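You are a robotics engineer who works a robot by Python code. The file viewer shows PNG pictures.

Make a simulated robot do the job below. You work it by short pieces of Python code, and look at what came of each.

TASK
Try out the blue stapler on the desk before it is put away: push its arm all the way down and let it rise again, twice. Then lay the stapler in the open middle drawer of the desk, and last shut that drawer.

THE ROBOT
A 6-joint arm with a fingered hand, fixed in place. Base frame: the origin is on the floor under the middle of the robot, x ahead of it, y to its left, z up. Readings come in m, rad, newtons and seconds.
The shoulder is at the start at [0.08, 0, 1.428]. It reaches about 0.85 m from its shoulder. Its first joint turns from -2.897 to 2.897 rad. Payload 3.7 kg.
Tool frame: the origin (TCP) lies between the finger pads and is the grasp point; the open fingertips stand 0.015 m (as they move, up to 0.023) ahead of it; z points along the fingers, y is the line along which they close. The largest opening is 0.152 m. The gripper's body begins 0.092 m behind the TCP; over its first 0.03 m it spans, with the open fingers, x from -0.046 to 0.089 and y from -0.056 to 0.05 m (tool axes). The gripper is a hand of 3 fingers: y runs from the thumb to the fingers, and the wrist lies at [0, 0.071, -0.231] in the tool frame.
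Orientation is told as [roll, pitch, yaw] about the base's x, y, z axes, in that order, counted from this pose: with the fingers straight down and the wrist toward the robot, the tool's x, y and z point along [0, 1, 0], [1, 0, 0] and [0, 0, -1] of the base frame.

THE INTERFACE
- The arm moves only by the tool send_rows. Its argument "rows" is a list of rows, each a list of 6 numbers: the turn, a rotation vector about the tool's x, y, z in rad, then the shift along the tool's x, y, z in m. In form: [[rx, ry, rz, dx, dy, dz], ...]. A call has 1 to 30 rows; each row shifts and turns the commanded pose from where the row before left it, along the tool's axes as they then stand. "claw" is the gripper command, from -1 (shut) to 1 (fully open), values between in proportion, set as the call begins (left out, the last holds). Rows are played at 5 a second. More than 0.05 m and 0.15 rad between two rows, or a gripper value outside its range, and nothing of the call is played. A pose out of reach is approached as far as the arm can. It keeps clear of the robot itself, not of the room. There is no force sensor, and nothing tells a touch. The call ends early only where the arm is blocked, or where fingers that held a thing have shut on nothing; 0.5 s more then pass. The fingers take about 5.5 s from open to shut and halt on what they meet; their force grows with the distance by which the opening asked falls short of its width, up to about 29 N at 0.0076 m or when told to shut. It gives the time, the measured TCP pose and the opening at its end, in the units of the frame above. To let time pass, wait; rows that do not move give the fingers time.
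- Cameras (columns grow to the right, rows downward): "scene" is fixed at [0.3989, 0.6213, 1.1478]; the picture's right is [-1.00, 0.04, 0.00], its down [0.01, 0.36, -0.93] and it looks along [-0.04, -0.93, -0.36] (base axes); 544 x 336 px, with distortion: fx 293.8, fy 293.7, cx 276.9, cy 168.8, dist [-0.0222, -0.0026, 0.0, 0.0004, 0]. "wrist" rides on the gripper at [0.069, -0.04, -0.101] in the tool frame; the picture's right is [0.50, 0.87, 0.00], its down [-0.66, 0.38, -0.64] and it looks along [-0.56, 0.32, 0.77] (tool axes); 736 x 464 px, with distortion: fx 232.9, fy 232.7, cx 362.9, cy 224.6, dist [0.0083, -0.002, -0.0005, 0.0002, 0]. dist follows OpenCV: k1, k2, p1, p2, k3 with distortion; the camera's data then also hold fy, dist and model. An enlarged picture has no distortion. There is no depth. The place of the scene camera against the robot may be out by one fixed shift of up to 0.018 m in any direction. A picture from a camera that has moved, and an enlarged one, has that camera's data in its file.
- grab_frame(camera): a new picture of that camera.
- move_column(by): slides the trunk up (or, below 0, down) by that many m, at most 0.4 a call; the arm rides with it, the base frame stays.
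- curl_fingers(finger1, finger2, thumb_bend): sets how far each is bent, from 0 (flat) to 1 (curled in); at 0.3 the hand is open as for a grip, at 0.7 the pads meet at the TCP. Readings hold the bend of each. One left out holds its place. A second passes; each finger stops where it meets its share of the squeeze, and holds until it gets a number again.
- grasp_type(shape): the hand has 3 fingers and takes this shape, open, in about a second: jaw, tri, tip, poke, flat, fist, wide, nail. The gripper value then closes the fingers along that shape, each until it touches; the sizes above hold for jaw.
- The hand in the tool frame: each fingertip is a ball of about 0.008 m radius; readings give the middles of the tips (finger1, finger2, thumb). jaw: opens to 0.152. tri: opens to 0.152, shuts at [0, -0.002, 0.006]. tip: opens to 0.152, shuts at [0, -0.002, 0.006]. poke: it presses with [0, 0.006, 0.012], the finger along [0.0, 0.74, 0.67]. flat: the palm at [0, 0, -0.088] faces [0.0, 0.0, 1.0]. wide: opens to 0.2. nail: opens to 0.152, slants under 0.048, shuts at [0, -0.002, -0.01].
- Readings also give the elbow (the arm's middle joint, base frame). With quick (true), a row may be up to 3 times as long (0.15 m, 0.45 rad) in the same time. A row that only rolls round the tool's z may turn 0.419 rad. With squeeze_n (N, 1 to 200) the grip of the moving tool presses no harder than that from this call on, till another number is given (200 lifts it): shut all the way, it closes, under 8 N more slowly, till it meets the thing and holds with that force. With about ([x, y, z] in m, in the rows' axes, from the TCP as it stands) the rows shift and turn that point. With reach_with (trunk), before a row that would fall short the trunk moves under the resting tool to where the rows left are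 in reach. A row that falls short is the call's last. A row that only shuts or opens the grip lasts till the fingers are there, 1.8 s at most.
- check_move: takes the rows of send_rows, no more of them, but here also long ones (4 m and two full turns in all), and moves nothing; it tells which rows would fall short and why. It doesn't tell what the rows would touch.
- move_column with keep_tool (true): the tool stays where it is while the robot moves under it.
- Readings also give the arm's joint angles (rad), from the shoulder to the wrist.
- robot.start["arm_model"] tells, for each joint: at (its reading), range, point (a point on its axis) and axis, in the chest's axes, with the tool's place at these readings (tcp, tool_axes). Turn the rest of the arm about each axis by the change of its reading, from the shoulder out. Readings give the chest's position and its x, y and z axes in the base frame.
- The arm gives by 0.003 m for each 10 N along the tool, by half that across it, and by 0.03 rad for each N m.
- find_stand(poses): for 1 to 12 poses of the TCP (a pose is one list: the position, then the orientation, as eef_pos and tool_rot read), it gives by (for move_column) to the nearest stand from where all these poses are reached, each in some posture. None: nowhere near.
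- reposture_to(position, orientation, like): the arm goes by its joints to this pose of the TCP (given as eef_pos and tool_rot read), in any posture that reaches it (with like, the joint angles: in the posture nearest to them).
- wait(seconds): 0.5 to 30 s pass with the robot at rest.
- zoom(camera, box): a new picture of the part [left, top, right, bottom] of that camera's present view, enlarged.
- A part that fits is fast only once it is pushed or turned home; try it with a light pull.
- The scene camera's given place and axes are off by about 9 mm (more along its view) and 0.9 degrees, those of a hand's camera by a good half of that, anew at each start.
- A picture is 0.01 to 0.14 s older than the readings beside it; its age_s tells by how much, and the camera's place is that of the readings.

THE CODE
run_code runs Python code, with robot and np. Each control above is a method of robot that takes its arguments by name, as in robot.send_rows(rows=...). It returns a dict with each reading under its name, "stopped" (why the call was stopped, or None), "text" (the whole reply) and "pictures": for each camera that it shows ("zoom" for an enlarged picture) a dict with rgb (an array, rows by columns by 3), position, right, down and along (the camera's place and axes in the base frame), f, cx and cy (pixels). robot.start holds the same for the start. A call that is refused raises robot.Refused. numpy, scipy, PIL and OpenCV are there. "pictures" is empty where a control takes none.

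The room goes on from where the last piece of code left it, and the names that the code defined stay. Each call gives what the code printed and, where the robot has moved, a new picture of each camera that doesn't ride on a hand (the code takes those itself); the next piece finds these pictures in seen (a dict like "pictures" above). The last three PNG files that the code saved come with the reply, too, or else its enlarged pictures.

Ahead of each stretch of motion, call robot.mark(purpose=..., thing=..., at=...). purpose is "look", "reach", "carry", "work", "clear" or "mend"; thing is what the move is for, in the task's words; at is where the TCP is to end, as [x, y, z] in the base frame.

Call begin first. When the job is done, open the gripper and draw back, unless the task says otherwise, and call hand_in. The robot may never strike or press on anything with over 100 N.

Request:
begin()

```text
The code runs in /workdir/runs/start0.
time: 0.0
eef_pos: [0.3952, -0.4519, 1.0755]
tool_rot: [0.001, -0.001, -0.002]
finger_gap: 0.1518
shape: jaw
bend: [0.3, 0.3, 0.3]
fingertips: [[0.0726, 0.0422, 0.0061], [-0.0738, 0.0425, 0.0054], [-0.0001, -0.0848, 0.0064]]
joint angles: [0.866, 1.206, 0.0, 0.375, -0.571, -2.011, -0.998]
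elbow: [0.2927, -0.253, 1.3373]
trunk travel left (down, up): [-0.788, 0.052]
chest position: [0.0012, -0.0014, 1.4279]
chest axes: [[1.0, -0.0002, 0.0], [0.0002, 1.0, 0.0002], [0.0, -0.0002, 1.0]]
at 0 s; pictures: scene
```

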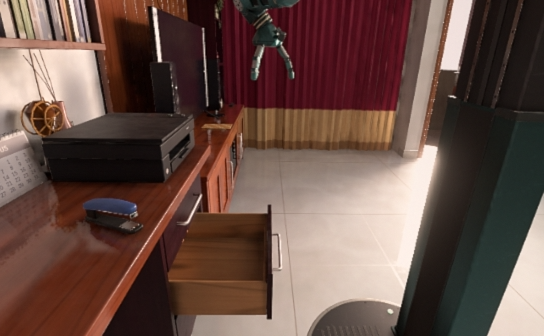

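```python
from PIL import Image
import cv2
s=robot.start
for k,v in s.items():
    if k!='pictures': print(k,v)
for k,v in s['pictures'].items():
    print(k,{a:b for a,b in v.items() if a!='rgb'})
w=robot.grab_frame(camera='wrist')
print(w['text'])
print({a:b for a,b in w['pictures']['wrist'].items() if a!='rgb'})
Image.fromarray(w['pictures']['wrist']['rgb']).save('w0.png')
z=robot.zoom(camera='scene',box=[70,180,160,250])
Image.fromarray(z['pictures']['zoom']['rgb']).save('z0.png')
print({a:b for a,b in z['pictures']['zoom'].items() if a!='rgb'})
z1=robot.zoom(camera='scene',box=[140,170,320,336])
Image.fromarray(z1['pictures']['zoom']['rgb']).save('z1.png')
print({a:b for a,b in z1['pictures']['zoom'].items() if a!='rgb'})
```

```text
stopped None
text time: 0.0
eef_pos: [0.3952, -0.4519, 1.0755]
tool_rot: [0.001, -0.001, -0.002]
finger_gap: 0.1518
shape: jaw
bend: [0.3, 0.3, 0.3]
fingertips: [[0.0726, 0.0422, 0.0061], [-0.0738, 0.0425, 0.0054], [-0.0001, -0.0848, 0.0064]]
joint angles: [0.866, 1.206, 0.0, 0.375, -0.571, -2.011, -0.998]
elbow: [0.2927, -0.253, 1.3373]
trunk travel left (down, up): [-0.788, 0.052]
chest position: [0.0012, -0.0014, 1.4279]
chest axes: [[1.0, -0.0002, 0.0], [0.0002, 1.0, 0.0002], [0.0, -0.0002, 1.0]]
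time 0.0
eef_pos [0.3952, -0.4519, 1.0755]
tool_rot [0.001, -0.001, -0.002]
finger_gap 0.1518
shape jaw
bend [0.3, 0.3, 0.3]
fingertips [[0.0726, 0.0422, 0.0061], [-0.0738, 0.0425, 0.0054], [-0.0001, -0.0848, 0.0064]]
joint angles [0.866, 1.206, 0.0, 0.375, -0.571, -2.011, -0.998]
elbow [0.2927, -0.253, 1.3373]
trunk travel left (down, up) [-0.788, 0.052]
chest position [0.0012, -0.0014, 1.4279]
chest axes [[1.0, -0.0002, 0.0], [0.0002, 1.0, 0.0002], [0.0, -0.0002, 1.0]]
arm_model {'at': [0.86516, 1.20637, 0.0, 0.37542, -0.57107, -2.0101, -0.99885], 'range': [[-2.86234, 2.86234], [-1.15192, 2.16421], [0.0, 0.0], [0.03491, 2.56563], [-2.86234, 2.86234], [-2.00713, 0.95993], [-3.00197, 3.00197]], 'point': [[0.08, 0.0003, 0.0983], [0.08, 0.0002, 0.0001], [0.142, -0.0726, -0.0364], [0.2949, -0.252, -0.0888], [0.3494, -0.3161, -0.1229], [0.4648, -0.4515, -0.121], [0.4198, -0.4515, -0.1746]], 'axis': [[0.0, -0.0002, -1.0], [-0.7612, -0.6485, 0.0001], [0.0, 0.0, 0.0], [-0.7612, -0.6485, 0.0001], [0.6485, -0.7612, 0.011], [-0.6442, -0.541, 0.5406], [-0.6428, 0.0, -0.7661]], 'slides': [False, False, False, False, False, False, False], 'tcp': [0.3941, -0.4515, -0.3515], 'tool_axes': [[0.0002, 1.0, -0.0002], [1.0, -0.0002, 0.0], [0.0, -0.0002, -1.0]]}
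scene {'position': array([0.3989, 0.6213, 1.1478]), 'right': array([-0.9993,  0.0376,  0.    ]), 'down': array([ 0.0135,  0.3599, -0.9329]), 'along': array([-0.0351, -0.9322, -0.3602]), 'f': 293.8, 'cx': 276.9, 'cy': 168.8, 'fy': 293.7, 'dist': array([-0.0222, -0.0026,  0.    ,  0.0004,  0.    ]), 'model': 'radial', 'age_s': 0.115}
wrist {'position': array([ 0.3552, -0.3825,  1.1765]), 'right': array([ 8.665e-01,  4.991e-01, -3.000e-04]), 'down': array([ 0.3822, -0.663 ,  0.6437]), 'along': array([ 0.3212, -0.5579, -0.7653]), 'f': 232.9, 'cx': 362.9, 'cy': 224.6, 'fy': 232.7, 'dist': array([ 0.0083, -0.002 , -0.0005,  0.0002,  0.    ]), 'model': 'radial', 'age_s': 0.035}
taken
{'position': array([ 0.3552, -0.3825,  1.1765]), 'right': array([ 8.665e-01,  4.991e-01, -3.000e-04]), 'down': array([ 0.3822, -0.663 ,  0.6437]), 'along': array([ 0.3212, -0.5579, -0.7653]), 'f': 232.9, 'cx': 362.9, 'cy': 224.6, 'fy': 232.7, 'dist': array([ 0.0083, -0.002 , -0.0005,  0.0002,  0.    ]), 'model': 'radial', 'age_s': 0.035}
{'position': array([0.3989, 0.6213, 1.1478]), 'right': array([-0.9993,  0.0376,  0.    ]), 'down': array([ 0.0135,  0.3599, -0.9329]), 'along': array([-0.0351, -0.9322, -0.3602]), 'f': 1373.5, 'cx': 1037.1, 'cy': -52.6, 'age_s': 0.115}
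{'position': array([0.3989, 0.6213, 1.1478]), 'right': array([-0.9993,  0.0376,  0.    ]), 'down': array([ 0.0135,  0.3599, -0.9329]), 'along': array([-0.0351, -0.9322, -0.3602]), 'f': 580.9, 'cx': 366.2, 'cy': -2.4, 'age_s': 0.115}
at 0 s; pictures: w0.png, z0.png, z1.png
```

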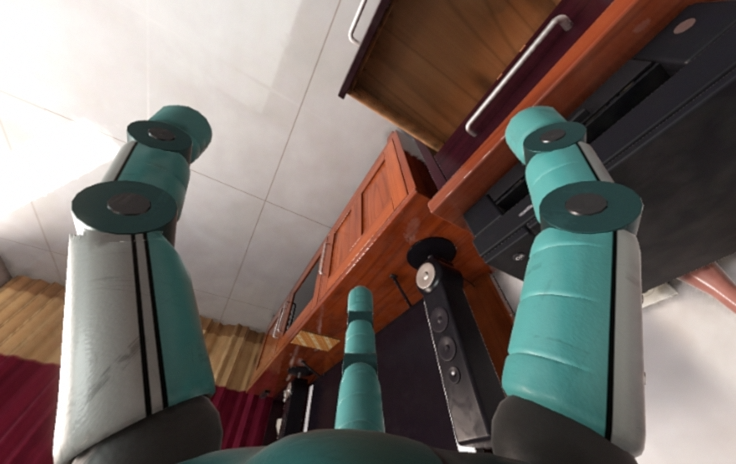

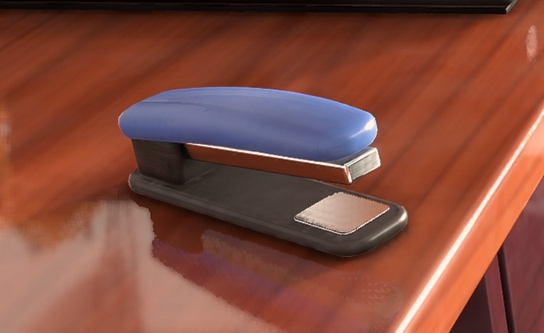

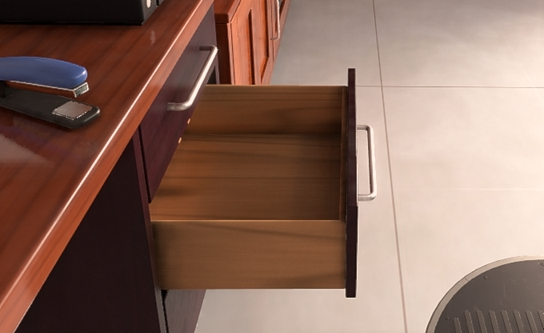

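```python
from scipy.spatial.transform import Rotation as Rot
np.set_printoptions(precision=4,suppress=True)
def ray(p,u,v):
    fx=p['f']; fy=p.get('fy',fx)
    if p.get('dist') is not None:
        K=np.array([[fx,0,p['cx']],[0,fy,p['cy']],[0,0,1]])
        x,y=cv2.undistortPoints(np.array([[[u,v]]],float),K,np.array(p['dist'],float))[0,0]
    else:
        x=(u-p['cx'])/fx; y=(v-p['cy'])/fy
    d=np.array(p['right'])*x+np.array(p['down'])*y+np.array(p['along'])
    return np.array(p['position'],float),d/np.linalg.norm(d)
def onz(p,u,v,z):
    o,d=ray(p,u,v); return o+d*(z-o[2])/d[2]
def onax(p,u,v,ax,val):
    o,d=ray(p,u,v); return o+d*(val-o[ax])/d[ax]
def tri(*rs):
    A=np.zeros((3,3));b=np.zeros(3)
    for o,d in rs:
        M=np.eye(3)-np.outer(d,d);A+=M;b+=M@o
    P=np.linalg.solve(A,b)
    return P,[round(float(np.linalg.norm(np.cross(P-o,d))),4) for o,d in rs]
def proj(p,P):
    q=np.array(P)-np.array(p['position'])
    x=q@p['right']/(q@p['along']);y=q@p['down']/(q@p['along'])
    if p.get('dist') is not None:
        k=p['dist'];r2=x*x+y*y;s=1+k[0]*r2+k[1]*r2*r2
        x,y=x*s+2*k[2]*x*y+k[3]*(r2+2*x*x),y*s+k[2]*(r2+2*y*y)+2*k[3]*x*y
    return np.array([p['f']*x+p['cx'],p.get('fy',p['f'])*y+p['cy']])
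def save(p,name,scale=1):
    im=Image.fromarray(p['rgb'] if isinstance(p,dict) else p)
    if scale!=1: im=im.resize((int(im.width*scale),int(im.height*scale)),Image.LANCZOS)
    im.save(name)
def zoom(cam,box,name=None,scale=1):
    p=robot.zoom(camera=cam,box=box)['pictures']['zoom']
    if name: save(p,name,scale)
    return p
W0=w['pictures']['wrist']; Z0=z['pictures']['zoom']; Z1=z1['pictures']['zoom']
S0=s['pictures']['scene']
WZ0=zoom('wrist',[320,0,600,176],'wz0.png',1.5)
print(WZ0['rgb'].shape)
Z2=zoom('scene',[160,185,300,272],'z2.png',2)
Z3=zoom('scene',[160,249,300,336],'z3.png',2)
print(Z2['rgb'].shape,Z3['rgb'].shape)
```

```text
(461, 736, 3)
(333, 544, 3) (333, 544, 3)
at 0 s; pictures: wz0.png, z2.png, z3.png
```

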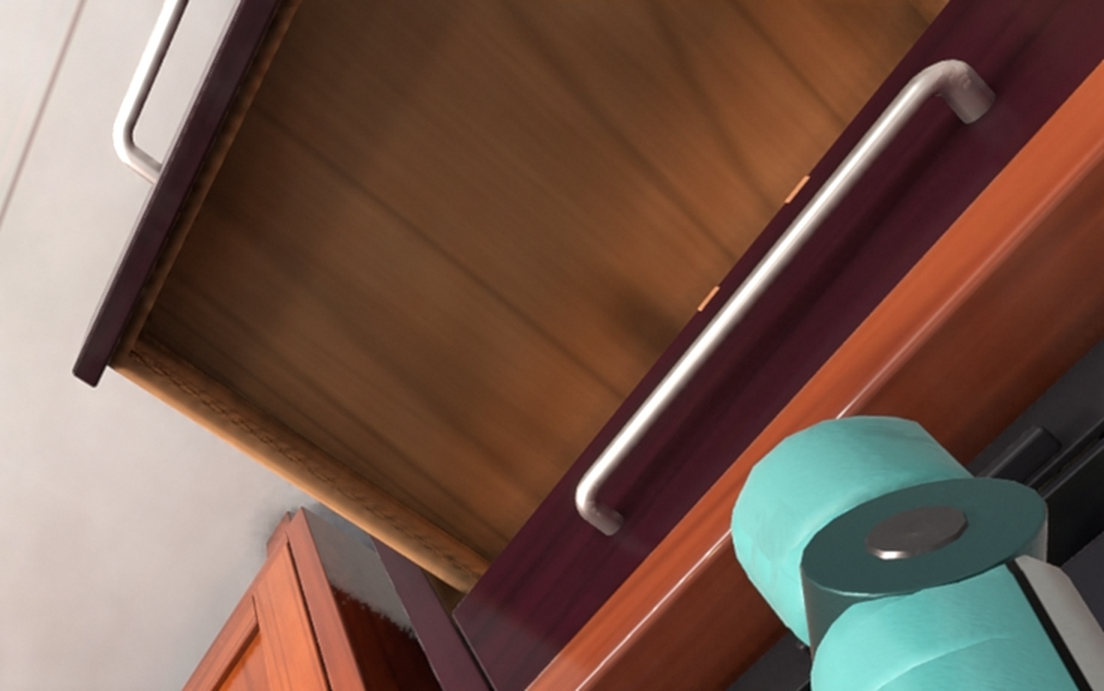

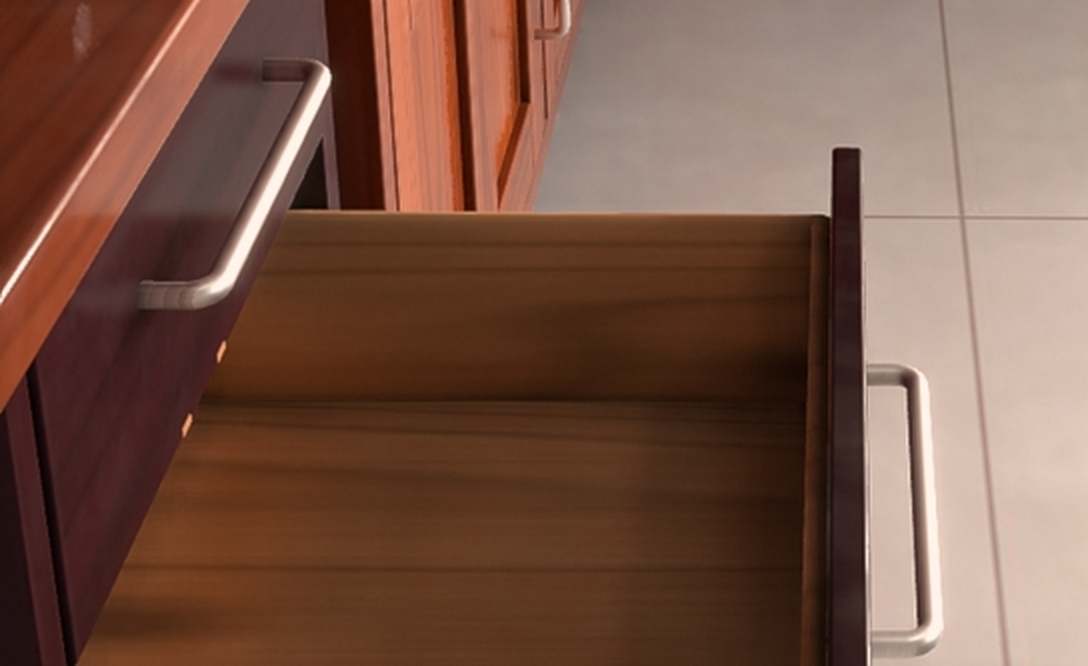

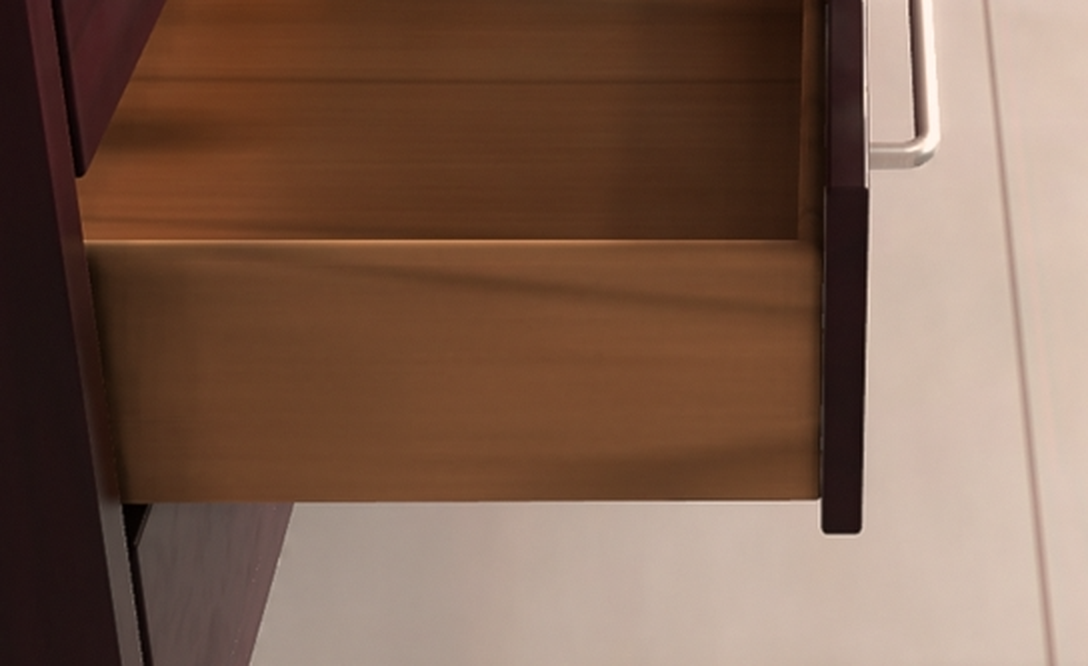

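```python
def rs(p,u,v,sc): return ray(p,(u+.5)/sc-.5,(v+.5)/sc-.5)
pairs={'tophandle far base':((614,525),(264,70)),
'tophandle near base':((978,108),(142,295)),
'front top far outer':((73,373),(860,149)),
'front top far inner':((95,387),(833,149)),
'mid handle far base':((157,173),(867,375)),
'side far top at front':((112,366),(828,215)),
'dot1':((797,189),(187,426)),
'dot2':((709,298),(222,351)),
}
for k,(a,b) in pairs.items():
    print(k,tri(rs(WZ0,*a,1.5),rs(Z2,*b,2)))
for zz in (0.72,0.75,0.78):
    print(zz,[onz(Z0,*q,zz) for q in [(128,188),(345,257),(408,225),(400,330),(543,112)]])
```

```text
tophandle far base (array([ 0.6773, -0.415 ,  0.6416]), [0.0099, 0.0099])
tophandle near base (array([ 0.6789, -0.2016,  0.6406]), [0.0108, 0.0108])
front top far outer (array([ 0.3728, -0.5223,  0.5378]), [0.0079, 0.0079])
front top far inner (array([ 0.3882, -0.5225,  0.5378]), [0.008, 0.008])
mid handle far base (array([ 0.3711, -0.4142,  0.4568]), [0.0085, 0.0085])
side far top at front (array([ 0.3927, -0.5143,  0.4992]), [0.007, 0.007])
dot1 (array([ 0.6802, -0.2406,  0.5486]), [0.0111, 0.0111])
dot2 (array([ 0.6793, -0.2997,  0.5498]), [0.0107, 0.0107])
0.72 [array([ 0.9125, -0.1091,  0.72  ]), array([ 0.7525, -0.0311,  0.72  ]), array([ 0.7305, -0.0622,  0.72  ]), array([0.6971, 0.0353, 0.72  ]), array([ 0.6944, -0.1968,  0.72  ])]
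0.75 [array([ 0.8765, -0.0579,  0.75  ]), array([0.7277, 0.0146, 0.75  ]), array([ 0.7072, -0.0142,  0.75  ]), array([0.6762, 0.0764, 0.75  ]), array([ 0.6737, -0.1394,  0.75  ])]
0.78 [array([ 0.8405, -0.0067,  0.78  ]), array([0.7029, 0.0604, 0.78  ]), array([0.684 , 0.0337, 0.78  ]), array([0.6553, 0.1175, 0.78  ]), array([ 0.6529, -0.082 ,  0.78  ])]
at 0 s; pictures: none, as the robot has not moved
```

```python
R0=np.array([[0,1,0],[1,0,0],[0,0,-1]],float).T
def rpy2R(r): return Rot.from_euler('xyz',r).as_matrix()@R0
def R2rpy(R): return Rot.from_matrix(R@R0.T).as_euler('xyz')
def tips(r): return np.array(r['eef_pos'])+np.array(r['fingertips'])@rpy2R(r['tool_rot']).T
ZH=zoom('scene',[200,0,346,90],'zh.png',2)
for t in tips(s): print(t,(proj(ZH,t)+.5)*2-.5, proj(W0,t))
ZS=zoom('scene',[68,188,158,244],'zs.png',2)
save(S0,'s0.png',2)
```

```text
[ 0.4376 -0.3794  1.0695] [403.8824 601.7788] [523.1122 137.9513]
[ 0.4376 -0.5258  1.0701] [414.2379 577.4104] [362.7608 296.4259]
[ 0.3104 -0.4518  1.069 ] [672.9774 589.8429] [201.8085 136.0171]
at 0 s; pictures: zh.png, zs.png, s0.png
```

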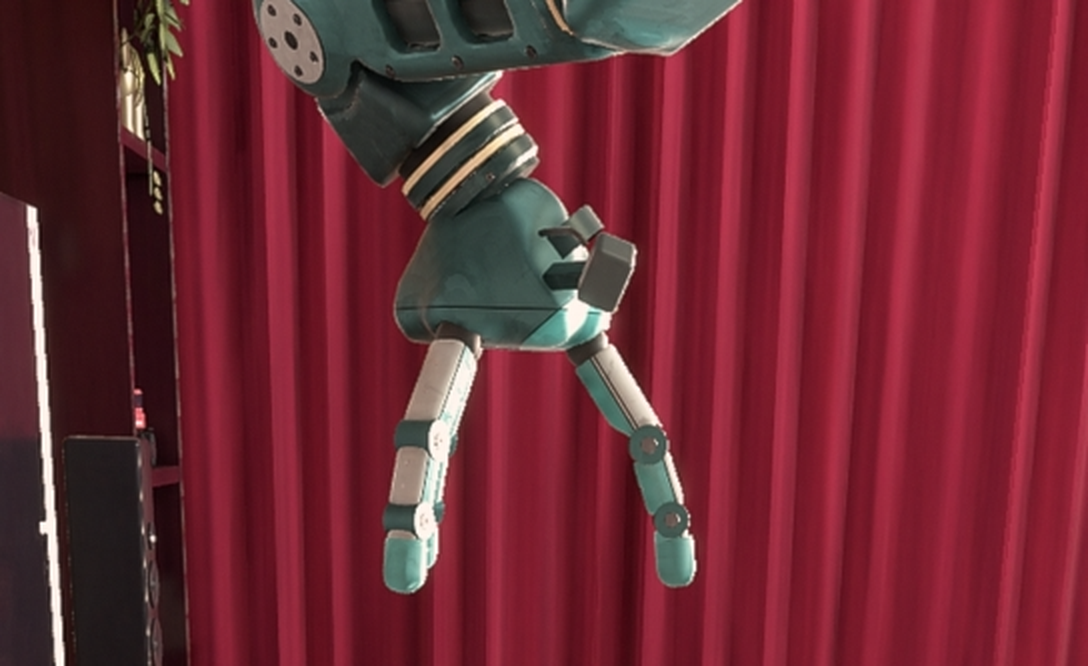

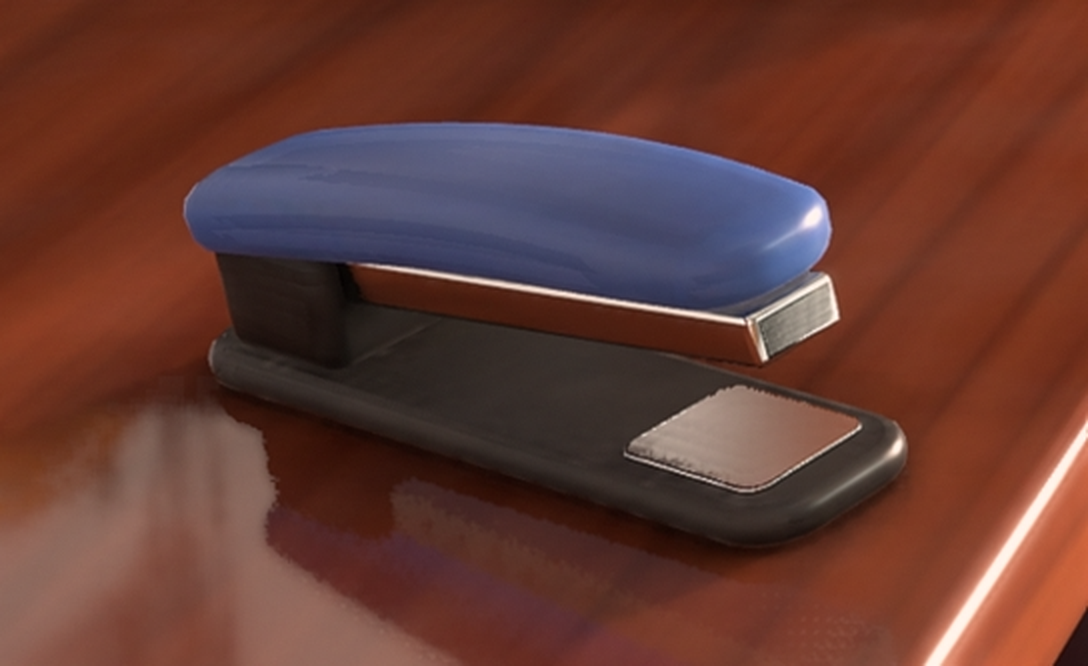

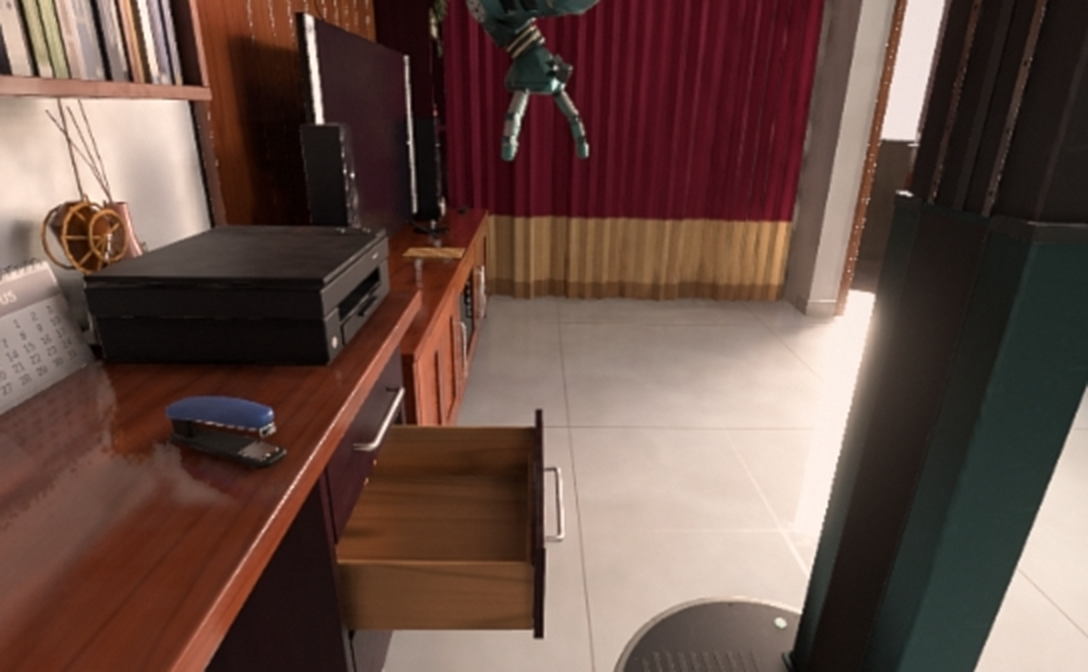

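```python
from scipy.optimize import least_squares
AM=s['arm_model']; q_at=np.array(AM['at']); rng=np.array(AM['range']); PT=np.array(AM['point']); AX=np.array(AM['axis'])
act=[0,1,3,4,5,6]
def fk(q,chest=np.array(s['chest position']),allp=False):
    R=np.eye(3);t=np.zeros(3);pts=[]
    for i in range(7):
        pts.append(R@PT[i]+t+chest)
        if i==2: continue
        Ri=Rot.from_rotvec(AX[i]/np.linalg.norm(AX[i])*(q[i]-q_at[i])).as_matrix()
        t=R@(PT[i]-Ri@PT[i])+t; R=R@Ri
    P=R@np.array(AM['tcp'])+t+chest; Rt=R@np.array(AM['tool_axes']).T
    return (P,Rt,np.array(pts)) if allp else (P,Rt)
def ik(P,R,q0,cz):
    ch=np.array([0.0012,-0.0014,cz])
    def f(x):
        q=np.zeros(7);q[act]=x
        p,r=fk(q,ch)
        return np.r_[p-P,0.3*Rot.from_matrix(r@R.T).as_rotvec()]
    x0=np.clip(np.array(q0)[act],rng[act,0]+1e-4,rng[act,1]-1e-4)
    o=least_squares(f,x0,bounds=(rng[act,0],rng[act,1]))
    q=np.zeros(7);q[act]=o.x
    return q,np.linalg.norm(o.fun)
def allik(P,R,cz,n=12):
    out=[];g=np.random.default_rng(0)
    for i in range(n):
        q,e=ik(P,R,q_at if i==0 else g.uniform(rng[:,0],rng[:,1]),cz)
        if e<1e-3 and not any(np.abs(q-o).max()<.05 for o in out): out.append(q)
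    return out
for cz in (1.428,1.25,1.1):
  for nm,P in (('stap',[0.76,-0.02,0.79]),('draw',[0.53,-0.3,0.43])):
    for yaw in (0,64,-116,-26,154):
        print(cz,nm,yaw,[np.round(q,2).tolist() for q in allik(np.array(P),rpy2R([0,0,np.radians(yaw)]),cz,6)])
```

```text
1.428 stap 0 []
1.428 stap 64 []
1.428 stap -116 []
1.428 stap -26 []
1.428 stap 154 []
1.428 draw 0 []
1.428 draw 64 []
1.428 draw -116 []
1.428 draw -26 []
1.428 draw 154 []
1.25 stap 0 []
1.25 stap 64 []
1.25 stap -116 []
1.25 stap -26 []
1.25 stap 154 []
1.25 draw 0 []
1.25 draw 64 []
1.25 draw -116 []
1.25 draw -26 []
1.25 draw 154 []
1.1 stap 0 []
1.1 stap 64 []
1.1 stap -116 []
1.1 stap -26 []
1.1 stap 154 []
1.1 draw 0 []
1.1 draw 64 []
1.1 draw -116 []
1.1 draw -26 []
1.1 draw 154 []
at 0 s; pictures: none, as the robot has not moved
```

```python
def Rst(psi,tilt,side=0):
    # psi: heading of stapler nose->hinge; tool x along it; fingers lean toward hinge by tilt
    a=np.array([np.cos(psi),np.sin(psi),0]); n=np.array([np.sin(psi),-np.cos(psi),0]); up=np.array([0,0,1.])
    zt=a*np.sin(tilt)-up*np.cos(tilt); xt=a*np.cos(tilt)+up*np.sin(tilt)
    R=np.c_[xt,n,zt]
    return Rot.from_rotvec(a*side).as_matrix()@R
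d=np.radians
print(np.linalg.det(Rst(d(-26),d(20))))
for cz in (1.2,1.1,1.0):
  for nm,P in (('press',[0.745,-0.01,0.79]),('grip',[0.79,-0.03,0.78]),('draw',[0.53,-0.3,0.43])):
    for tl in (15,20,25,30):
        print(cz,nm,tl,[np.round(q,2).tolist() for q in allik(np.array(P),Rst(d(-26),d(tl)),cz,8)])
WZ1=zoom('wrist',[400,165,540,253],'wz1.png',1.5)
Z4=zoom('scene',[150,110,260,178],'z4.png',2)
```

```text
1.0
1.2 press 15 []
1.2 press 20 [[0.07, 0.97, 0.0, 0.63, 0.6, -1.09, 1.69]]
1.2 press 25 [[0.05, 0.86, 0.0, 0.82, 0.56, -1.08, 1.7]]
1.2 press 30 [[0.04, 0.78, 0.0, 0.95, 0.53, -1.05, 1.69]]
1.2 grip 15 []
1.2 grip 20 []
1.2 grip 25 []
1.2 grip 30 []
1.2 draw 15 []
1.2 draw 20 []
1.2 draw 25 []
1.2 draw 30 []
1.1 press 15 [[0.08, 1.1, 0.0, 0.75, 0.57, -1.37, 1.87]]
1.1 press 20 [[0.07, 1.0, 0.0, 0.94, 0.53, -1.37, 1.88]]
1.1 press 25 [[0.05, 0.92, 0.0, 1.08, 0.5, -1.36, 1.87]]
1.1 press 30 [[0.04, 0.85, 0.0, 1.19, 0.47, -1.33, 1.85]]
1.1 grip 15 []
1.1 grip 20 []
1.1 grip 25 [[0.08, 1.18, 0.0, 0.48, 0.58, -1.08, 1.65]]
1.1 grip 30 [[0.07, 1.04, 0.0, 0.74, 0.53, -1.11, 1.69]]
1.1 draw 15 []
1.1 draw 20 []
1.1 draw 25 []
1.1 draw 30 []
1.0 press 15 [[0.08, 1.23, 0.0, 0.83, 0.55, -1.55, 1.99]]
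1.0 press 20 [[0.07, 1.15, 0.0, 1.01, 0.52, -1.56, 1.99]]
1.0 press 25 [[0.05, 1.07, 0.0, 1.15, 0.49, -1.56, 1.97]]
1.0 press 30 [[0.04, 1.01, 0.0, 1.27, 0.45, -1.53, 1.95]]
1.0 grip 15 []
1.0 grip 20 []
1.0 grip 25 [[0.08, 1.26, 0.0, 0.68, 0.52, -1.32, 1.81]]
1.0 grip 30 [[0.07, 1.15, 0.0, 0.88, 0.49, -1.33, 1.82]]
1.0 draw 15 [[0.75, 0.79, 0.0, 0.39, 0.78, -1.28, 0.91], [0.75, 0.92, 0.0, 0.08, 0.82, -1.16, 0.78]]
1.0 draw 20 [[0.76, 0.65, 0.0, 0.66, 0.79, -1.32, 0.93]]
1.0 draw 25 [[0.77, 0.56, 0.0, 0.79, 0.83, -1.31, 0.89]]
1.0 draw 30 [[0.78, 0.5, 0.0, 0.87, 0.87, -1.28, 0.82]]
at 0 s; pictures: wz1.png, z4.png
```

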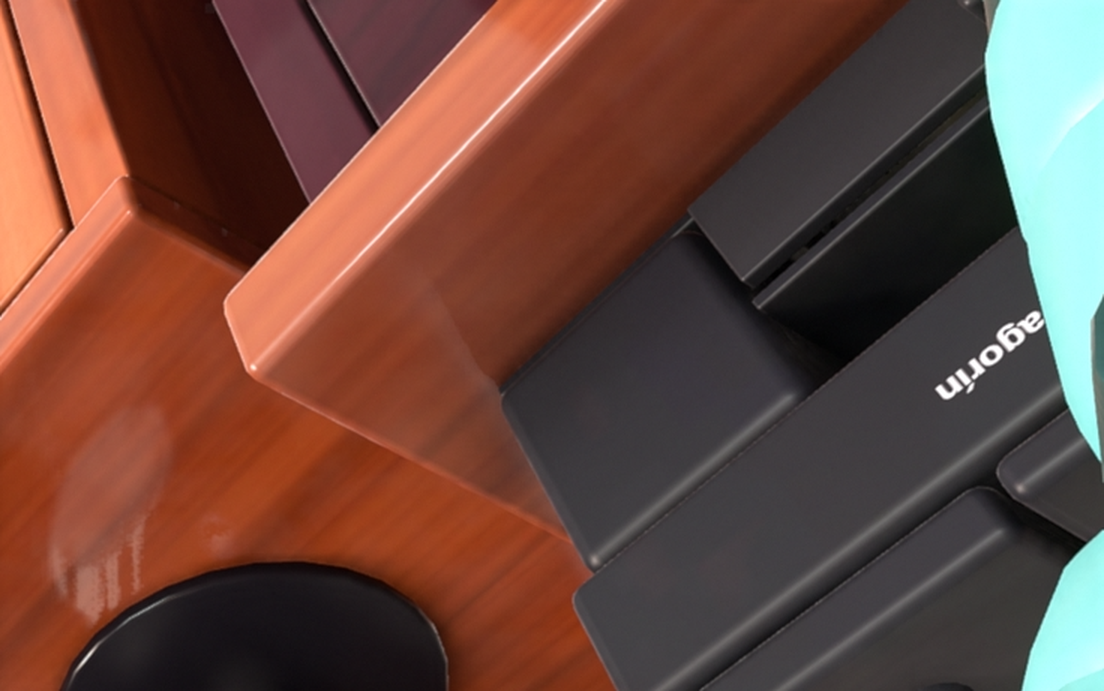

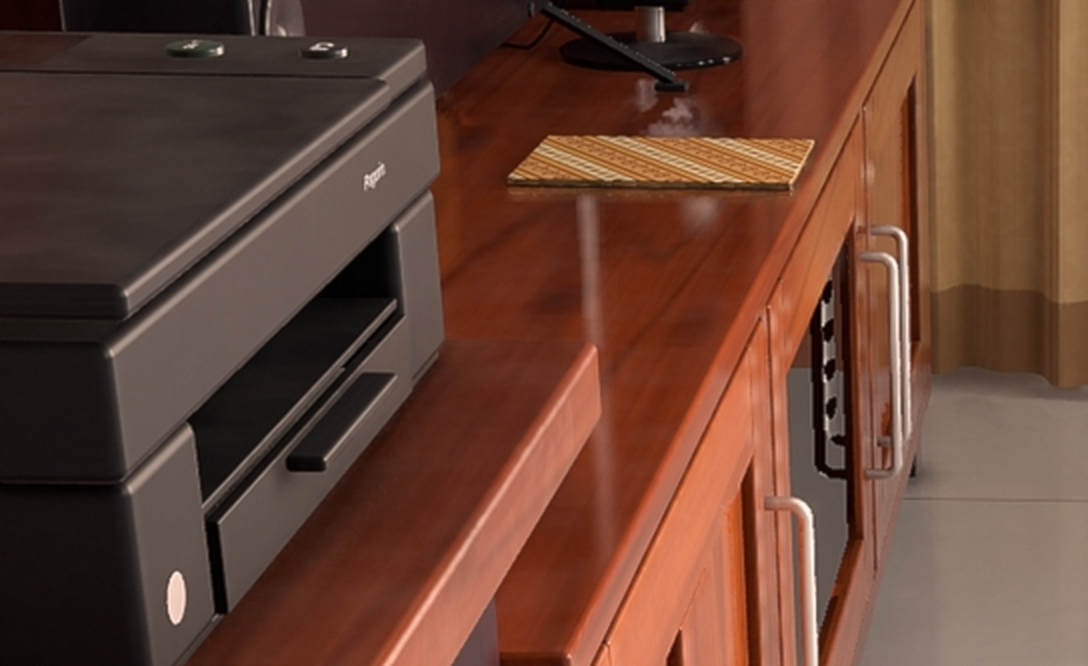

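```python
WZ2=zoom('wrist',[250,280,376,360],'wz2.png',1.5)
WZ3=zoom('wrist',[596,0,736,88],'wz3.png',1.5)
print(tri(rs(WZ1,253,370,1.5),rs(Z4,594,345,2)))
print(tri(rs(WZ1,224,304,1.5),rs(Z4,600,417,2)))
```

```text
(array([ 0.6281, -0.5631,  0.7959]), [0.0069, 0.0069])
(array([ 0.6285, -0.5646,  0.7634]), [0.0068, 0.0068])
at 0 s; pictures: wz2.png, wz3.png
```

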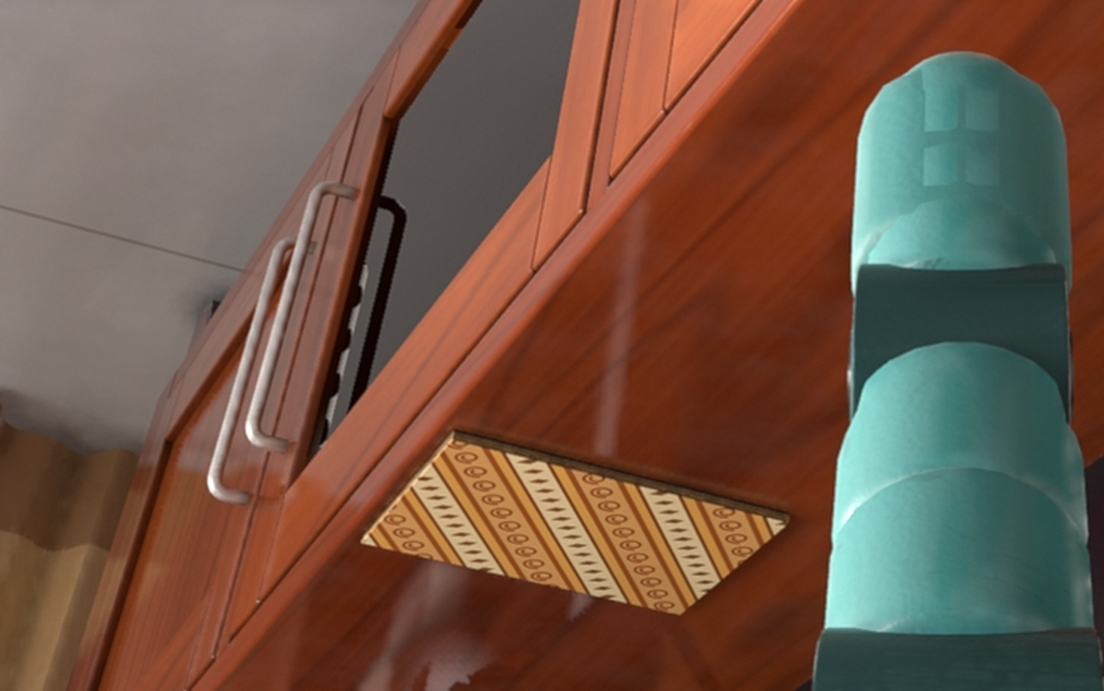

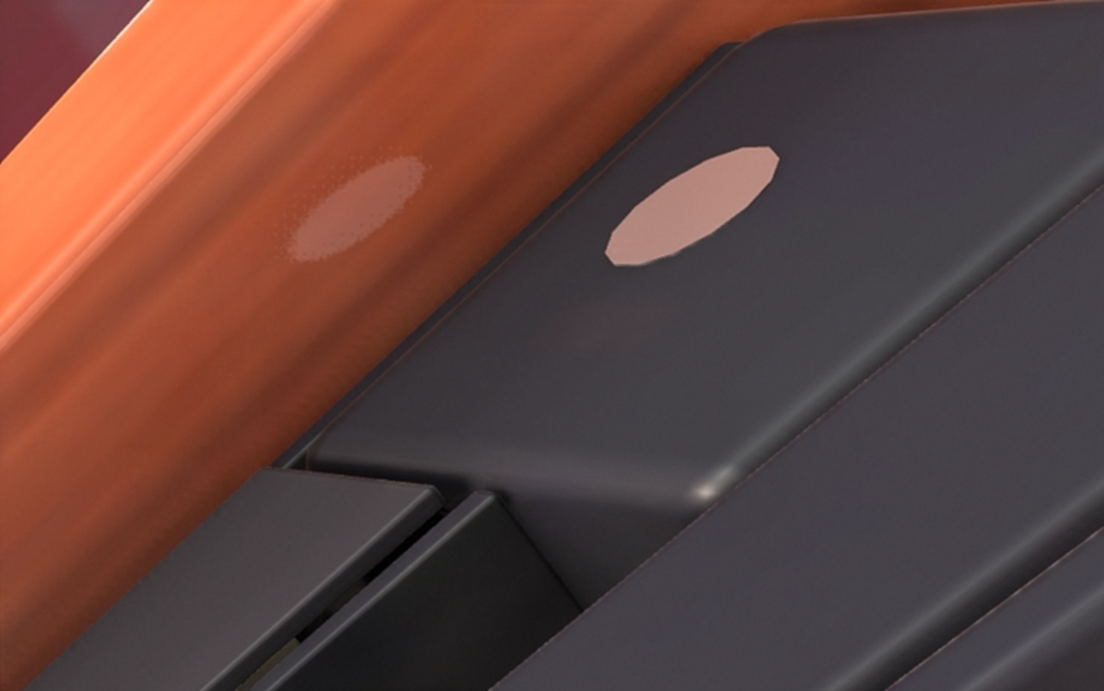

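```python
# observations: name -> list of (cam kind, picture, u, v, scale)
OBS={k:[('w',WZ0,*a,1.5),('s',Z2,*b,2)] for k,(a,b) in pairs.items()}
OBS['desk corner top']=[('w',WZ1,253,370,1.5),('s',Z4,594,345,2)]
OBS['desk corner bot']=[('w',WZ1,224,304,1.5),('s',Z4,600,417,2)]
OBS['sticker']=[('w',WZ3,692,206,1.5),('s',Z4,176,597,2)]
OBS['mat1']=[('w',WZ2,452,439,1.5),('s',Z4,792,184,2)]
OBS['mat2']=[('w',WZ2,361,542,1.5),('s',Z4,814,140,2)]
OBS['mat3']=[('w',WZ2,681,615,1.5),('s',Z4,549,136,2)]
OBS['mat4']=[('w',WZ2,787,522,1.5),('s',Z4,508,179,2)]
OBS['h1']=[('w',WZ2,289,446,1.5),('s',Z4,862,257,2)]
OBS['h2']=[('w',WZ2,248,498,1.5),('s',Z4,872,231,2)]
OBS['h3']=[('w',WZ2,356,193,1.5),('s',Z4,866,474,2)]
T0=tips(s)
KNOWN=[(T0[0],('s',ZH,404,574,2)),(T0[2],('s',ZH,676,568,2))]
CAL={'s':np.zeros(6),'w':np.zeros(6)}
def cor(kind,p,c=None):
    c=CAL[kind] if c is None else c
    M=np.c_[p['right'],p['down'],p['along']]
    M2=M@Rot.from_rotvec(c[3:]).as_matrix()
    q=dict(p);q['position']=np.array(p['position'])+M@c[:3];q['right'],q['down'],q['along']=M2.T
    return q
def oray(o,cal=None):
    return rs(cor(o[0],o[1],None if cal is None else cal[o[0]]),*o[2:])
SAMEZ=[['mat1','mat2','mat3','mat4'],['tophandle far base','tophandle near base']]
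def bundle():
    def f(x):
        cal={'s':x[:6],'w':x[6:]};r=[];Ps={}
        for k,os_ in OBS.items():
            rr=[oray(o,cal) for o in os_];P,_=tri(*rr);Ps[k]=P
            for o,dd in rr:
                L=np.linalg.norm(P-o); r+=list(np.cross(P-o,dd)/(0.0004+0.0008*L))
        for P,o in KNOWN:
            oo,dd=oray(o,cal); r+=list(np.cross(P-oo,dd)/0.0012)
        for g in SAMEZ:
            zz=np.array([Ps[k][2] for k in g]); r+=list((zz-zz.mean())/0.001)
        r+=list(x[:3]/0.011)+list(x[3:6]/0.01)+list(x[6:9]/0.003)+list(x[9:]/0.006)
        return np.array(r)
    o=least_squares(f,np.r_[CAL['s'],CAL['w']],loss='soft_l1',x_scale=0.01)
    CAL['s']=o.x[:6];CAL['w']=o.x[6:]
    print(CAL,o.cost)
    for k,os_ in OBS.items(): print(k,tri(*[oray(o) for o in os_]))
bundle()
zd=tri(*[oray(o) for o in OBS['desk corner top']])[0][2]
def oz(o,z):
    oo,dd=oray(o);return oo+dd*(z-oo[2])/dd[2]
for q in [(215,385),(735,547),(905,470),(940,660),(1085,435)]: print(q,oz(('s',ZS,*q,2),zd))
for q in [(625,455),(750,493),(863,427),(737,385)]: print(q,oz(('s',ZS,*q,2),zd+0.011))
print('printer',oz(('s',S0,330,364,2),zd),oz(('s',S0,103,361,2),zd))
```

```text
{'s': array([ 0.0041,  0.0139,  0.0036,  0.0039,  0.0019, -0.0212]), 'w': array([ 0.0013, -0.0007,  0.0028,  0.0009,  0.0036,  0.0052])} 5.633453003549937
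tophandle far base (array([ 0.6775, -0.4143,  0.6288]), [0.0005, 0.0005])
tophandle near base (array([ 0.678 , -0.1984,  0.629 ]), [0.0002, 0.0002])
front top far outer (array([ 0.3703, -0.5215,  0.5282]), [0.0007, 0.0007])
front top far inner (array([ 0.3858, -0.5217,  0.528 ]), [0.0007, 0.0007])
mid handle far base (array([ 0.3677, -0.412 ,  0.4483]), [0.0002, 0.0002])
side far top at front (array([ 0.39  , -0.5132,  0.4897]), [0.0009, 0.0009])
dot1 (array([ 0.6785, -0.2377,  0.5368]), [0.0, 0.0])
dot2 (array([ 0.6779, -0.2973,  0.5377]), [0.0001, 0.0001])
desk corner top (array([ 0.6306, -0.5658,  0.783 ]), [0.0001, 0.0001])
desk corner bot (array([ 0.6305, -0.567 ,  0.7504]), [0.0004, 0.0004])
sticker (array([ 0.687 , -0.1922,  0.8127]), [0.0003, 0.0003])
mat1 (array([ 0.6622, -1.5136,  0.6319]), [0.0003, 0.0003])
mat2 (array([ 0.6618, -1.6686,  0.6314]), [0.0007, 0.0007])
mat3 (array([ 0.8748, -1.6698,  0.6318]), [0.0, 0.0])
mat4 (array([ 0.8754, -1.5169,  0.6318]), [0.0003, 0.0003])
h1 (array([ 0.6524, -1.9211,  0.4694]), [0.0005, 0.0005])
h2 (array([ 0.6521, -2.0226,  0.468 ]), [0.0, 0.0])
h3 (array([ 0.6543, -1.9233,  0.2599]), [0.0001, 0.0001])
(215, 385) [0.801  0.0406 0.783 ]
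(735, 547) [0.68   0.0952 0.783 ]
(905, 470) [0.6601 0.0702 0.783 ]
(940, 660) [0.6315 0.1287 0.783 ]
(1085, 435) [0.6316 0.0582 0.783 ]
(625, 455) [0.703  0.0827 0.794 ]
(750, 493) [0.6757 0.095  0.794 ]
(863, 427) [0.6649 0.0732 0.794 ]
(737, 385) [0.6937 0.0587 0.794 ]
printer [ 0.6935 -0.1802  0.783 ] [ 1.0302 -0.185   0.783 ]
at 0 s; pictures: none, as the robot has not moved
```

```python
from scipy.spatial.transform import Slerp
from scipy.interpolate import CubicSpline, PchipInterpolator
CUR={'P':np.array(s['eef_pos']),'R':rpy2R(s['tool_rot']),'r':s}
def poses2rows(poses,P=None,R=None):
    P=CUR['P'] if P is None else P; R=CUR['R'] if R is None else R
    rows=[]
    for p,r in poses:
        rows.append(np.r_[Rot.from_matrix(R.T@r).as_rotvec(),R.T@(p-P)].tolist()); P,R=p,r
    return rows
def ease(n,ramp=3):
    v=np.array([min(1,(i+1)/(ramp+.0),(n-i)/(ramp+.0)) for i in range(n)]); return np.cumsum(v)/v.sum()
def line(P1,R1,n,P0=None,R0_=None,ramp=3,ctrl=()):
    P0=CUR['P'] if P0 is None else P0; R0_=CUR['R'] if R0_ is None else R0_
    sl=Slerp([0,1],Rot.from_matrix([R0_,R1])); out=[]
    for t in np.clip(ease(n,ramp),0,1):
        pts=[np.array(P0,float)]+[np.array(c,float) for c in ctrl]+[np.array(P1,float)]
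        while len(pts)>1: pts=[a*(1-t)+b*t for a,b in zip(pts,pts[1:])]
        out.append((pts[0],sl(t).as_matrix()))
    return out
def sim(poses,cz=None,q=None,every=2):
    q=np.array(CUR['r']['joint angles']) if q is None else q; cz=CUR['r']['chest position'][2] if cz is None else cz
    for i,(p,r) in enumerate(poses):
        q,e=ik(p,r,q,cz)
        if i%every==0 or i==len(poses)-1 or e>1e-3:
            pts=fk(q,np.array([0.0012,-0.0014,cz]),True)[2]
            print(i,p.round(3),q.round(2),'err %.4f'%e,'el',pts[3].round(2),'wr',pts[5].round(2))
    return q
def show(r):
    print({k:r.get(k) for k in ('stopped','time','eef_pos','tool_rot','finger_gap','bend','fingertips','joint angles','chest position')})
def go(poses,**kw):
    r=robot.send_rows(rows=poses2rows(poses),**kw)
    CUR['P'],CUR['R']=poses[-1]; CUR['r']=r; show(r)
    print('  meas-cmd',np.array(r['eef_pos'])-CUR['P'],Rot.from_matrix(rpy2R(r['tool_rot'])@CUR['R'].T).as_rotvec())
    return r
psi=d(-26)
pa=line(np.array([0.665,0.07,1.03]),Rst(psi,d(8)),20)
sim(pa)
print(robot.check_move(rows=poses2rows(pa))['text'])
```

```text
0 [ 0.4   -0.442  1.075] [ 0.85  1.23  0.    0.31 -0.54 -2.01 -0.93] err 0.0028 el [ 0.3  -0.25  1.35] wr [ 0.47 -0.45  1.3 ]
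1 [ 0.41  -0.423  1.073] [ 0.83  1.35  0.    0.03 -0.45 -1.92 -0.75] err 0.0039 el [ 0.31 -0.25  1.39] wr [ 0.48 -0.44  1.3 ]
2 [ 0.425 -0.394  1.07 ] [ 0.79  1.34  0.    0.03 -0.36 -1.98 -0.61] err 0.0087 el [ 0.32 -0.24  1.38] wr [ 0.5  -0.42  1.3 ]
3 [ 0.44  -0.365  1.068] [ 0.75  1.33  0.    0.03 -0.26 -2.01 -0.46] err 0.0146 el [ 0.33 -0.23  1.38] wr [ 0.51 -0.4   1.29]
4 [ 0.455 -0.336  1.065] [ 0.71  1.31  0.    0.03 -0.16 -2.01 -0.3 ] err 0.0243 el [ 0.34 -0.22  1.38] wr [ 0.53 -0.38  1.28]
5 [ 0.47  -0.307  1.063] [ 0.67  1.3   0.    0.03 -0.04 -2.01 -0.13] err 0.0313 el [ 0.35 -0.21  1.37] wr [ 0.54 -0.36  1.28]
6 [ 0.485 -0.278  1.06 ] [ 0.63  1.3   0.    0.03  0.07 -2.01  0.04] err 0.0348 el [ 0.36 -0.2   1.37] wr [ 0.55 -0.34  1.27]
7 [ 0.5   -0.249  1.058] [ 0.58  1.29  0.    0.03  0.18 -2.01  0.21] err 0.0360 el [ 0.36 -0.19  1.37] wr [ 0.57 -0.32  1.27]
8 [ 0.515 -0.22   1.055] [ 0.54  1.3   0.    0.03  0.29 -2.01  0.37] err 0.0380 el [ 0.37 -0.17  1.37] wr [ 0.58 -0.3   1.27]
9 [ 0.53  -0.191  1.053] [ 0.49  1.29  0.    0.03  0.38 -1.96  0.52] err 0.0425 el [ 0.38 -0.16  1.37] wr [ 0.6  -0.28  1.27]
10 [ 0.545 -0.162  1.05 ] [ 0.44  1.29  0.    0.03  0.47 -1.9   0.67] err 0.0467 el [ 0.39 -0.15  1.37] wr [ 0.61 -0.25  1.27]
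11 [ 0.56  -0.133  1.048] [ 0.39  1.28  0.    0.03  0.54 -1.82  0.81] err 0.0504 el [ 0.39 -0.13  1.36] wr [ 0.62 -0.22  1.26]
12 [ 0.575 -0.104  1.045] [ 0.34  1.28  0.    0.03  0.6  -1.73  0.95] err 0.0534 el [ 0.4  -0.11  1.36] wr [ 0.63 -0.19  1.26]
13 [ 0.59  -0.075  1.043] [ 0.28  1.27  0.    0.03  0.65 -1.63  1.08] err 0.0555 el [ 0.4  -0.09  1.36] wr [ 0.64 -0.16  1.26]
14 [ 0.605 -0.046  1.04 ] [ 0.22  1.27  0.    0.03  0.68 -1.52  1.2 ] err 0.0564 el [ 0.41 -0.07  1.36] wr [ 0.65 -0.13  1.26]
15 [ 0.62  -0.017  1.038] [ 0.16  1.27  0.    0.03  0.7  -1.4   1.33] err 0.0559 el [ 0.41 -0.05  1.36] wr [ 0.65 -0.09  1.26]
16 [0.635 0.012 1.035] [ 0.09  1.26  0.    0.03  0.71 -1.28  1.46] err 0.0537 el [ 0.42 -0.03  1.36] wr [ 0.66 -0.06  1.25]
17 [0.65  0.041 1.033] [ 0.03  1.26  0.    0.03  0.7  -1.15  1.59] err 0.0497 el [ 0.42 -0.01  1.36] wr [ 0.66 -0.02  1.25]
18 [0.66  0.06  1.031] [-0.01  1.26  0.    0.03  0.68 -1.06  1.69] err 0.0457 el [0.42 0.   1.36] wr [0.66 0.01 1.25]
19 [0.665 0.07  1.03 ] [-0.04  1.26  0.    0.03  0.67 -1.02  1.74] err 0.0434 el [0.42 0.01 1.36] wr [0.66 0.02 1.25]
would fall short: row 2, 3, 4, 5, 6, 7, 8, 9, 10, 11, 12, 13, 14, 15, 16, 17, 18, 19, 20 (row 2: joint 3 at its end (1 is at the shoulder); short by 0.012 m and 0.035 rad; another posture of the arm reaches the last pose; with reach_with the robot looks for a place from which the rows are in reach)
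fingertips at the last pose, as now bent (base frame): [[0.711, 0.001, 1.034], [0.581, 0.064, 1.014], [0.701, 0.146, 1.024]]
at 0 s; pictures: scene
```

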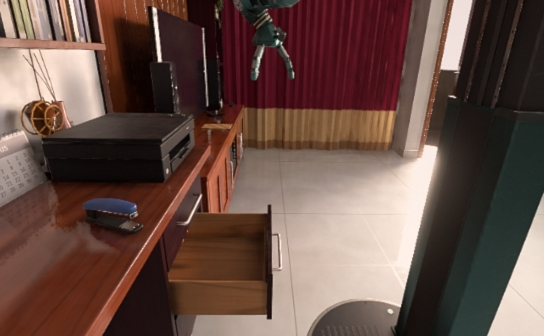

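```python
Pg=np.array([0.665,0.07,1.07]);Rg=Rst(psi,d(8))
sol=allik(Pg,Rg,1.4279,10);print(sol)
def jline(q0,q1,n,cz,ramp=3):
    return [fk(q0+(q1-q0)*t,np.array([0.0012,-0.0014,cz])) for t in ease(n,ramp)]
pj=jline(q_at,sol[0],18,1.4279)
sim(pj)
pa=line(Pg,Rg,18,ctrl=[(0.44,-0.17,1.07)])
sim(pa)
print(robot.check_move(rows=poses2rows(pa))['text'])
print(np.abs(np.array(poses2rows(pa))).max(0))
```

```text
[array([-0.0415,  0.8152,  0.    ,  1.192 ,  0.5415, -1.5295,  2.1272])]
0 [ 0.41  -0.453  1.074] [ 0.85  1.2   0.    0.39 -0.55 -2.   -0.93] err 0.0000 el [ 0.3  -0.25  1.34] wr [ 0.47 -0.45  1.31]
2 [ 0.482 -0.444  1.069] [ 0.75  1.16  0.    0.48 -0.43 -1.95 -0.61] err 0.0000 el [ 0.32 -0.22  1.32] wr [ 0.51 -0.4   1.3 ]
4 [ 0.557 -0.417  1.071] [ 0.64  1.11  0.    0.58 -0.29 -1.89 -0.22] err 0.0000 el [ 0.34 -0.19  1.31] wr [ 0.55 -0.35  1.3 ]
6 [ 0.618 -0.373  1.077] [ 0.53  1.06  0.    0.68 -0.15 -1.83  0.17] err 0.0000 el [ 0.35 -0.16  1.29] wr [ 0.58 -0.29  1.3 ]
8 [ 0.66  -0.313  1.081] [ 0.41  1.01  0.    0.78 -0.01 -1.77  0.56] err 0.0000 el [ 0.36 -0.12  1.28] wr [ 0.6  -0.23  1.3 ]
10 [ 0.686 -0.238  1.079] [ 0.3   0.96  0.    0.89  0.12 -1.71  0.95] err 0.0000 el [ 0.37 -0.09  1.26] wr [ 0.62 -0.17  1.3 ]
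12 [ 0.696 -0.147  1.074] [ 0.19  0.91  0.    0.99  0.26 -1.65  1.35] err 0.0000 el [ 0.37 -0.05  1.25] wr [ 0.62 -0.1   1.3 ]
14 [ 0.689 -0.044  1.068] [ 0.07  0.86  0.    1.09  0.4  -1.59  1.74] err 0.0000 el [ 0.36 -0.02  1.23] wr [ 0.62 -0.04  1.3 ]
16 [0.67  0.051 1.069] [-0.02  0.82  0.    1.18  0.52 -1.54  2.06] err 0.0000 el [0.36 0.01 1.22] wr [0.61 0.01 1.3 ]
17 [0.665 0.07  1.07 ] [-0.04  0.82  0.    1.19  0.54 -1.53  2.13] err 0.0000 el [0.35 0.01 1.22] wr [0.61 0.02 1.3 ]
0 [ 0.397 -0.44   1.075] [ 0.85  1.24  0.    0.3  -0.53 -2.01 -0.92] err 0.0056 el [ 0.3  -0.25  1.35] wr [ 0.47 -0.45  1.3 ]
1 [ 0.402 -0.417  1.075] [ 0.83  1.35  0.    0.03 -0.45 -1.94 -0.75] err 0.0117 el [ 0.31 -0.25  1.39] wr [ 0.48 -0.44  1.3 ]
2 [ 0.409 -0.382  1.074] [ 0.8   1.34  0.    0.03 -0.35 -2.01 -0.6 ] err 0.0237 el [ 0.32 -0.24  1.38] wr [ 0.49 -0.42  1.3 ]
3 [ 0.418 -0.348  1.074] [ 0.77  1.31  0.    0.03 -0.24 -2.01 -0.44] err 0.0412 el [ 0.33 -0.24  1.38] wr [ 0.5  -0.41  1.28]
4 [ 0.429 -0.314  1.073] [ 0.72  1.29  0.    0.03 -0.12 -2.01 -0.26] err 0.0579 el [ 0.33 -0.23  1.37] wr [ 0.52 -0.39  1.27]
5 [ 0.441 -0.28   1.073] [ 0.67  1.28  0.    0.03  0.01 -2.01 -0.06] err 0.0700 el [ 0.34 -0.21  1.36] wr [ 0.54 -0.36  1.26]
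6 [ 0.454 -0.246  1.072] [ 0.62  1.28  0.    0.03  0.14 -2.01  0.14] err 0.0769 el [ 0.36 -0.2   1.36] wr [ 0.55 -0.34  1.26]
7 [ 0.469 -0.213  1.072] [ 0.56  1.28  0.    0.03  0.26 -2.01  0.34] err 0.0799 el [ 0.37 -0.18  1.36] wr [ 0.57 -0.31  1.26]
8 [ 0.485 -0.18   1.071] [ 0.51  1.29  0.    0.03  0.38 -2.01  0.53] err 0.0814 el [ 0.38 -0.17  1.37] wr [ 0.59 -0.28  1.27]
9 [ 0.503 -0.148  1.071] [ 0.46  1.3   0.    0.03  0.48 -1.99  0.7 ] err 0.0850 el [ 0.39 -0.15  1.37] wr [ 0.61 -0.26  1.28]
10 [ 0.522 -0.116  1.071] [ 0.39  1.3   0.    0.03  0.56 -1.9   0.87] err 0.0883 el [ 0.39 -0.13  1.37] wr [ 0.62 -0.22  1.28]
11 [ 0.542 -0.084  1.071] [ 0.32  1.3   0.    0.03  0.63 -1.79  1.03] err 0.0895 el [ 0.4  -0.11  1.37] wr [ 0.64 -0.19  1.28]
12 [ 0.564 -0.053  1.07 ] [ 0.25  1.31  0.    0.03  0.67 -1.67  1.19] err 0.0882 el [ 0.41 -0.09  1.37] wr [ 0.65 -0.15  1.28]
13 [ 0.587 -0.021  1.07 ] [ 0.18  1.31  0.    0.03  0.69 -1.54  1.34] err 0.0841 el [ 0.41 -0.06  1.38] wr [ 0.66 -0.11  1.28]
14 [0.612 0.009 1.07 ] [ 0.11  1.32  0.    0.03  0.7  -1.39  1.49] err 0.0768 el [ 0.42 -0.04  1.38] wr [ 0.67 -0.06  1.29]
15 [0.638 0.04  1.07 ] [ 0.03  1.33  0.    0.03  0.68 -1.24  1.64] err 0.0661 el [ 0.42 -0.01  1.38] wr [ 0.67 -0.02  1.29]
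16 [0.656 0.06  1.07 ] [-0.01  1.33  0.    0.03  0.65 -1.14  1.74] err 0.0569 el [0.42 0.   1.38] wr [0.67 0.01 1.29]
17 [0.665 0.07  1.07 ] [-0.04  1.33  0.    0.03  0.64 -1.09  1.8 ] err 0.0517 el [0.42 0.01 1.38] wr [0.67 0.02 1.29]
would fall short: row 1, 2, 3, 4, 5, 6, 7, 8, 9, 10, 11, 12, 13, 14, 15, 16, 17, 18 (row 1: joint 5 at its end (1 is at the shoulder); short by 0.01 m and 0.035 rad; another posture of the arm reaches the last pose; with reach_with the robot looks for a place from which the rows are in reach)
fingertips at the last pose, as now bent (base frame): [[0.71, 0.001, 1.074], [0.58, 0.064, 1.054], [0.7, 0.146, 1.063]]
[0.0088 0.0054 0.1262 0.0356 0.0351 0.002 ]
at 0 s; pictures: scene
```

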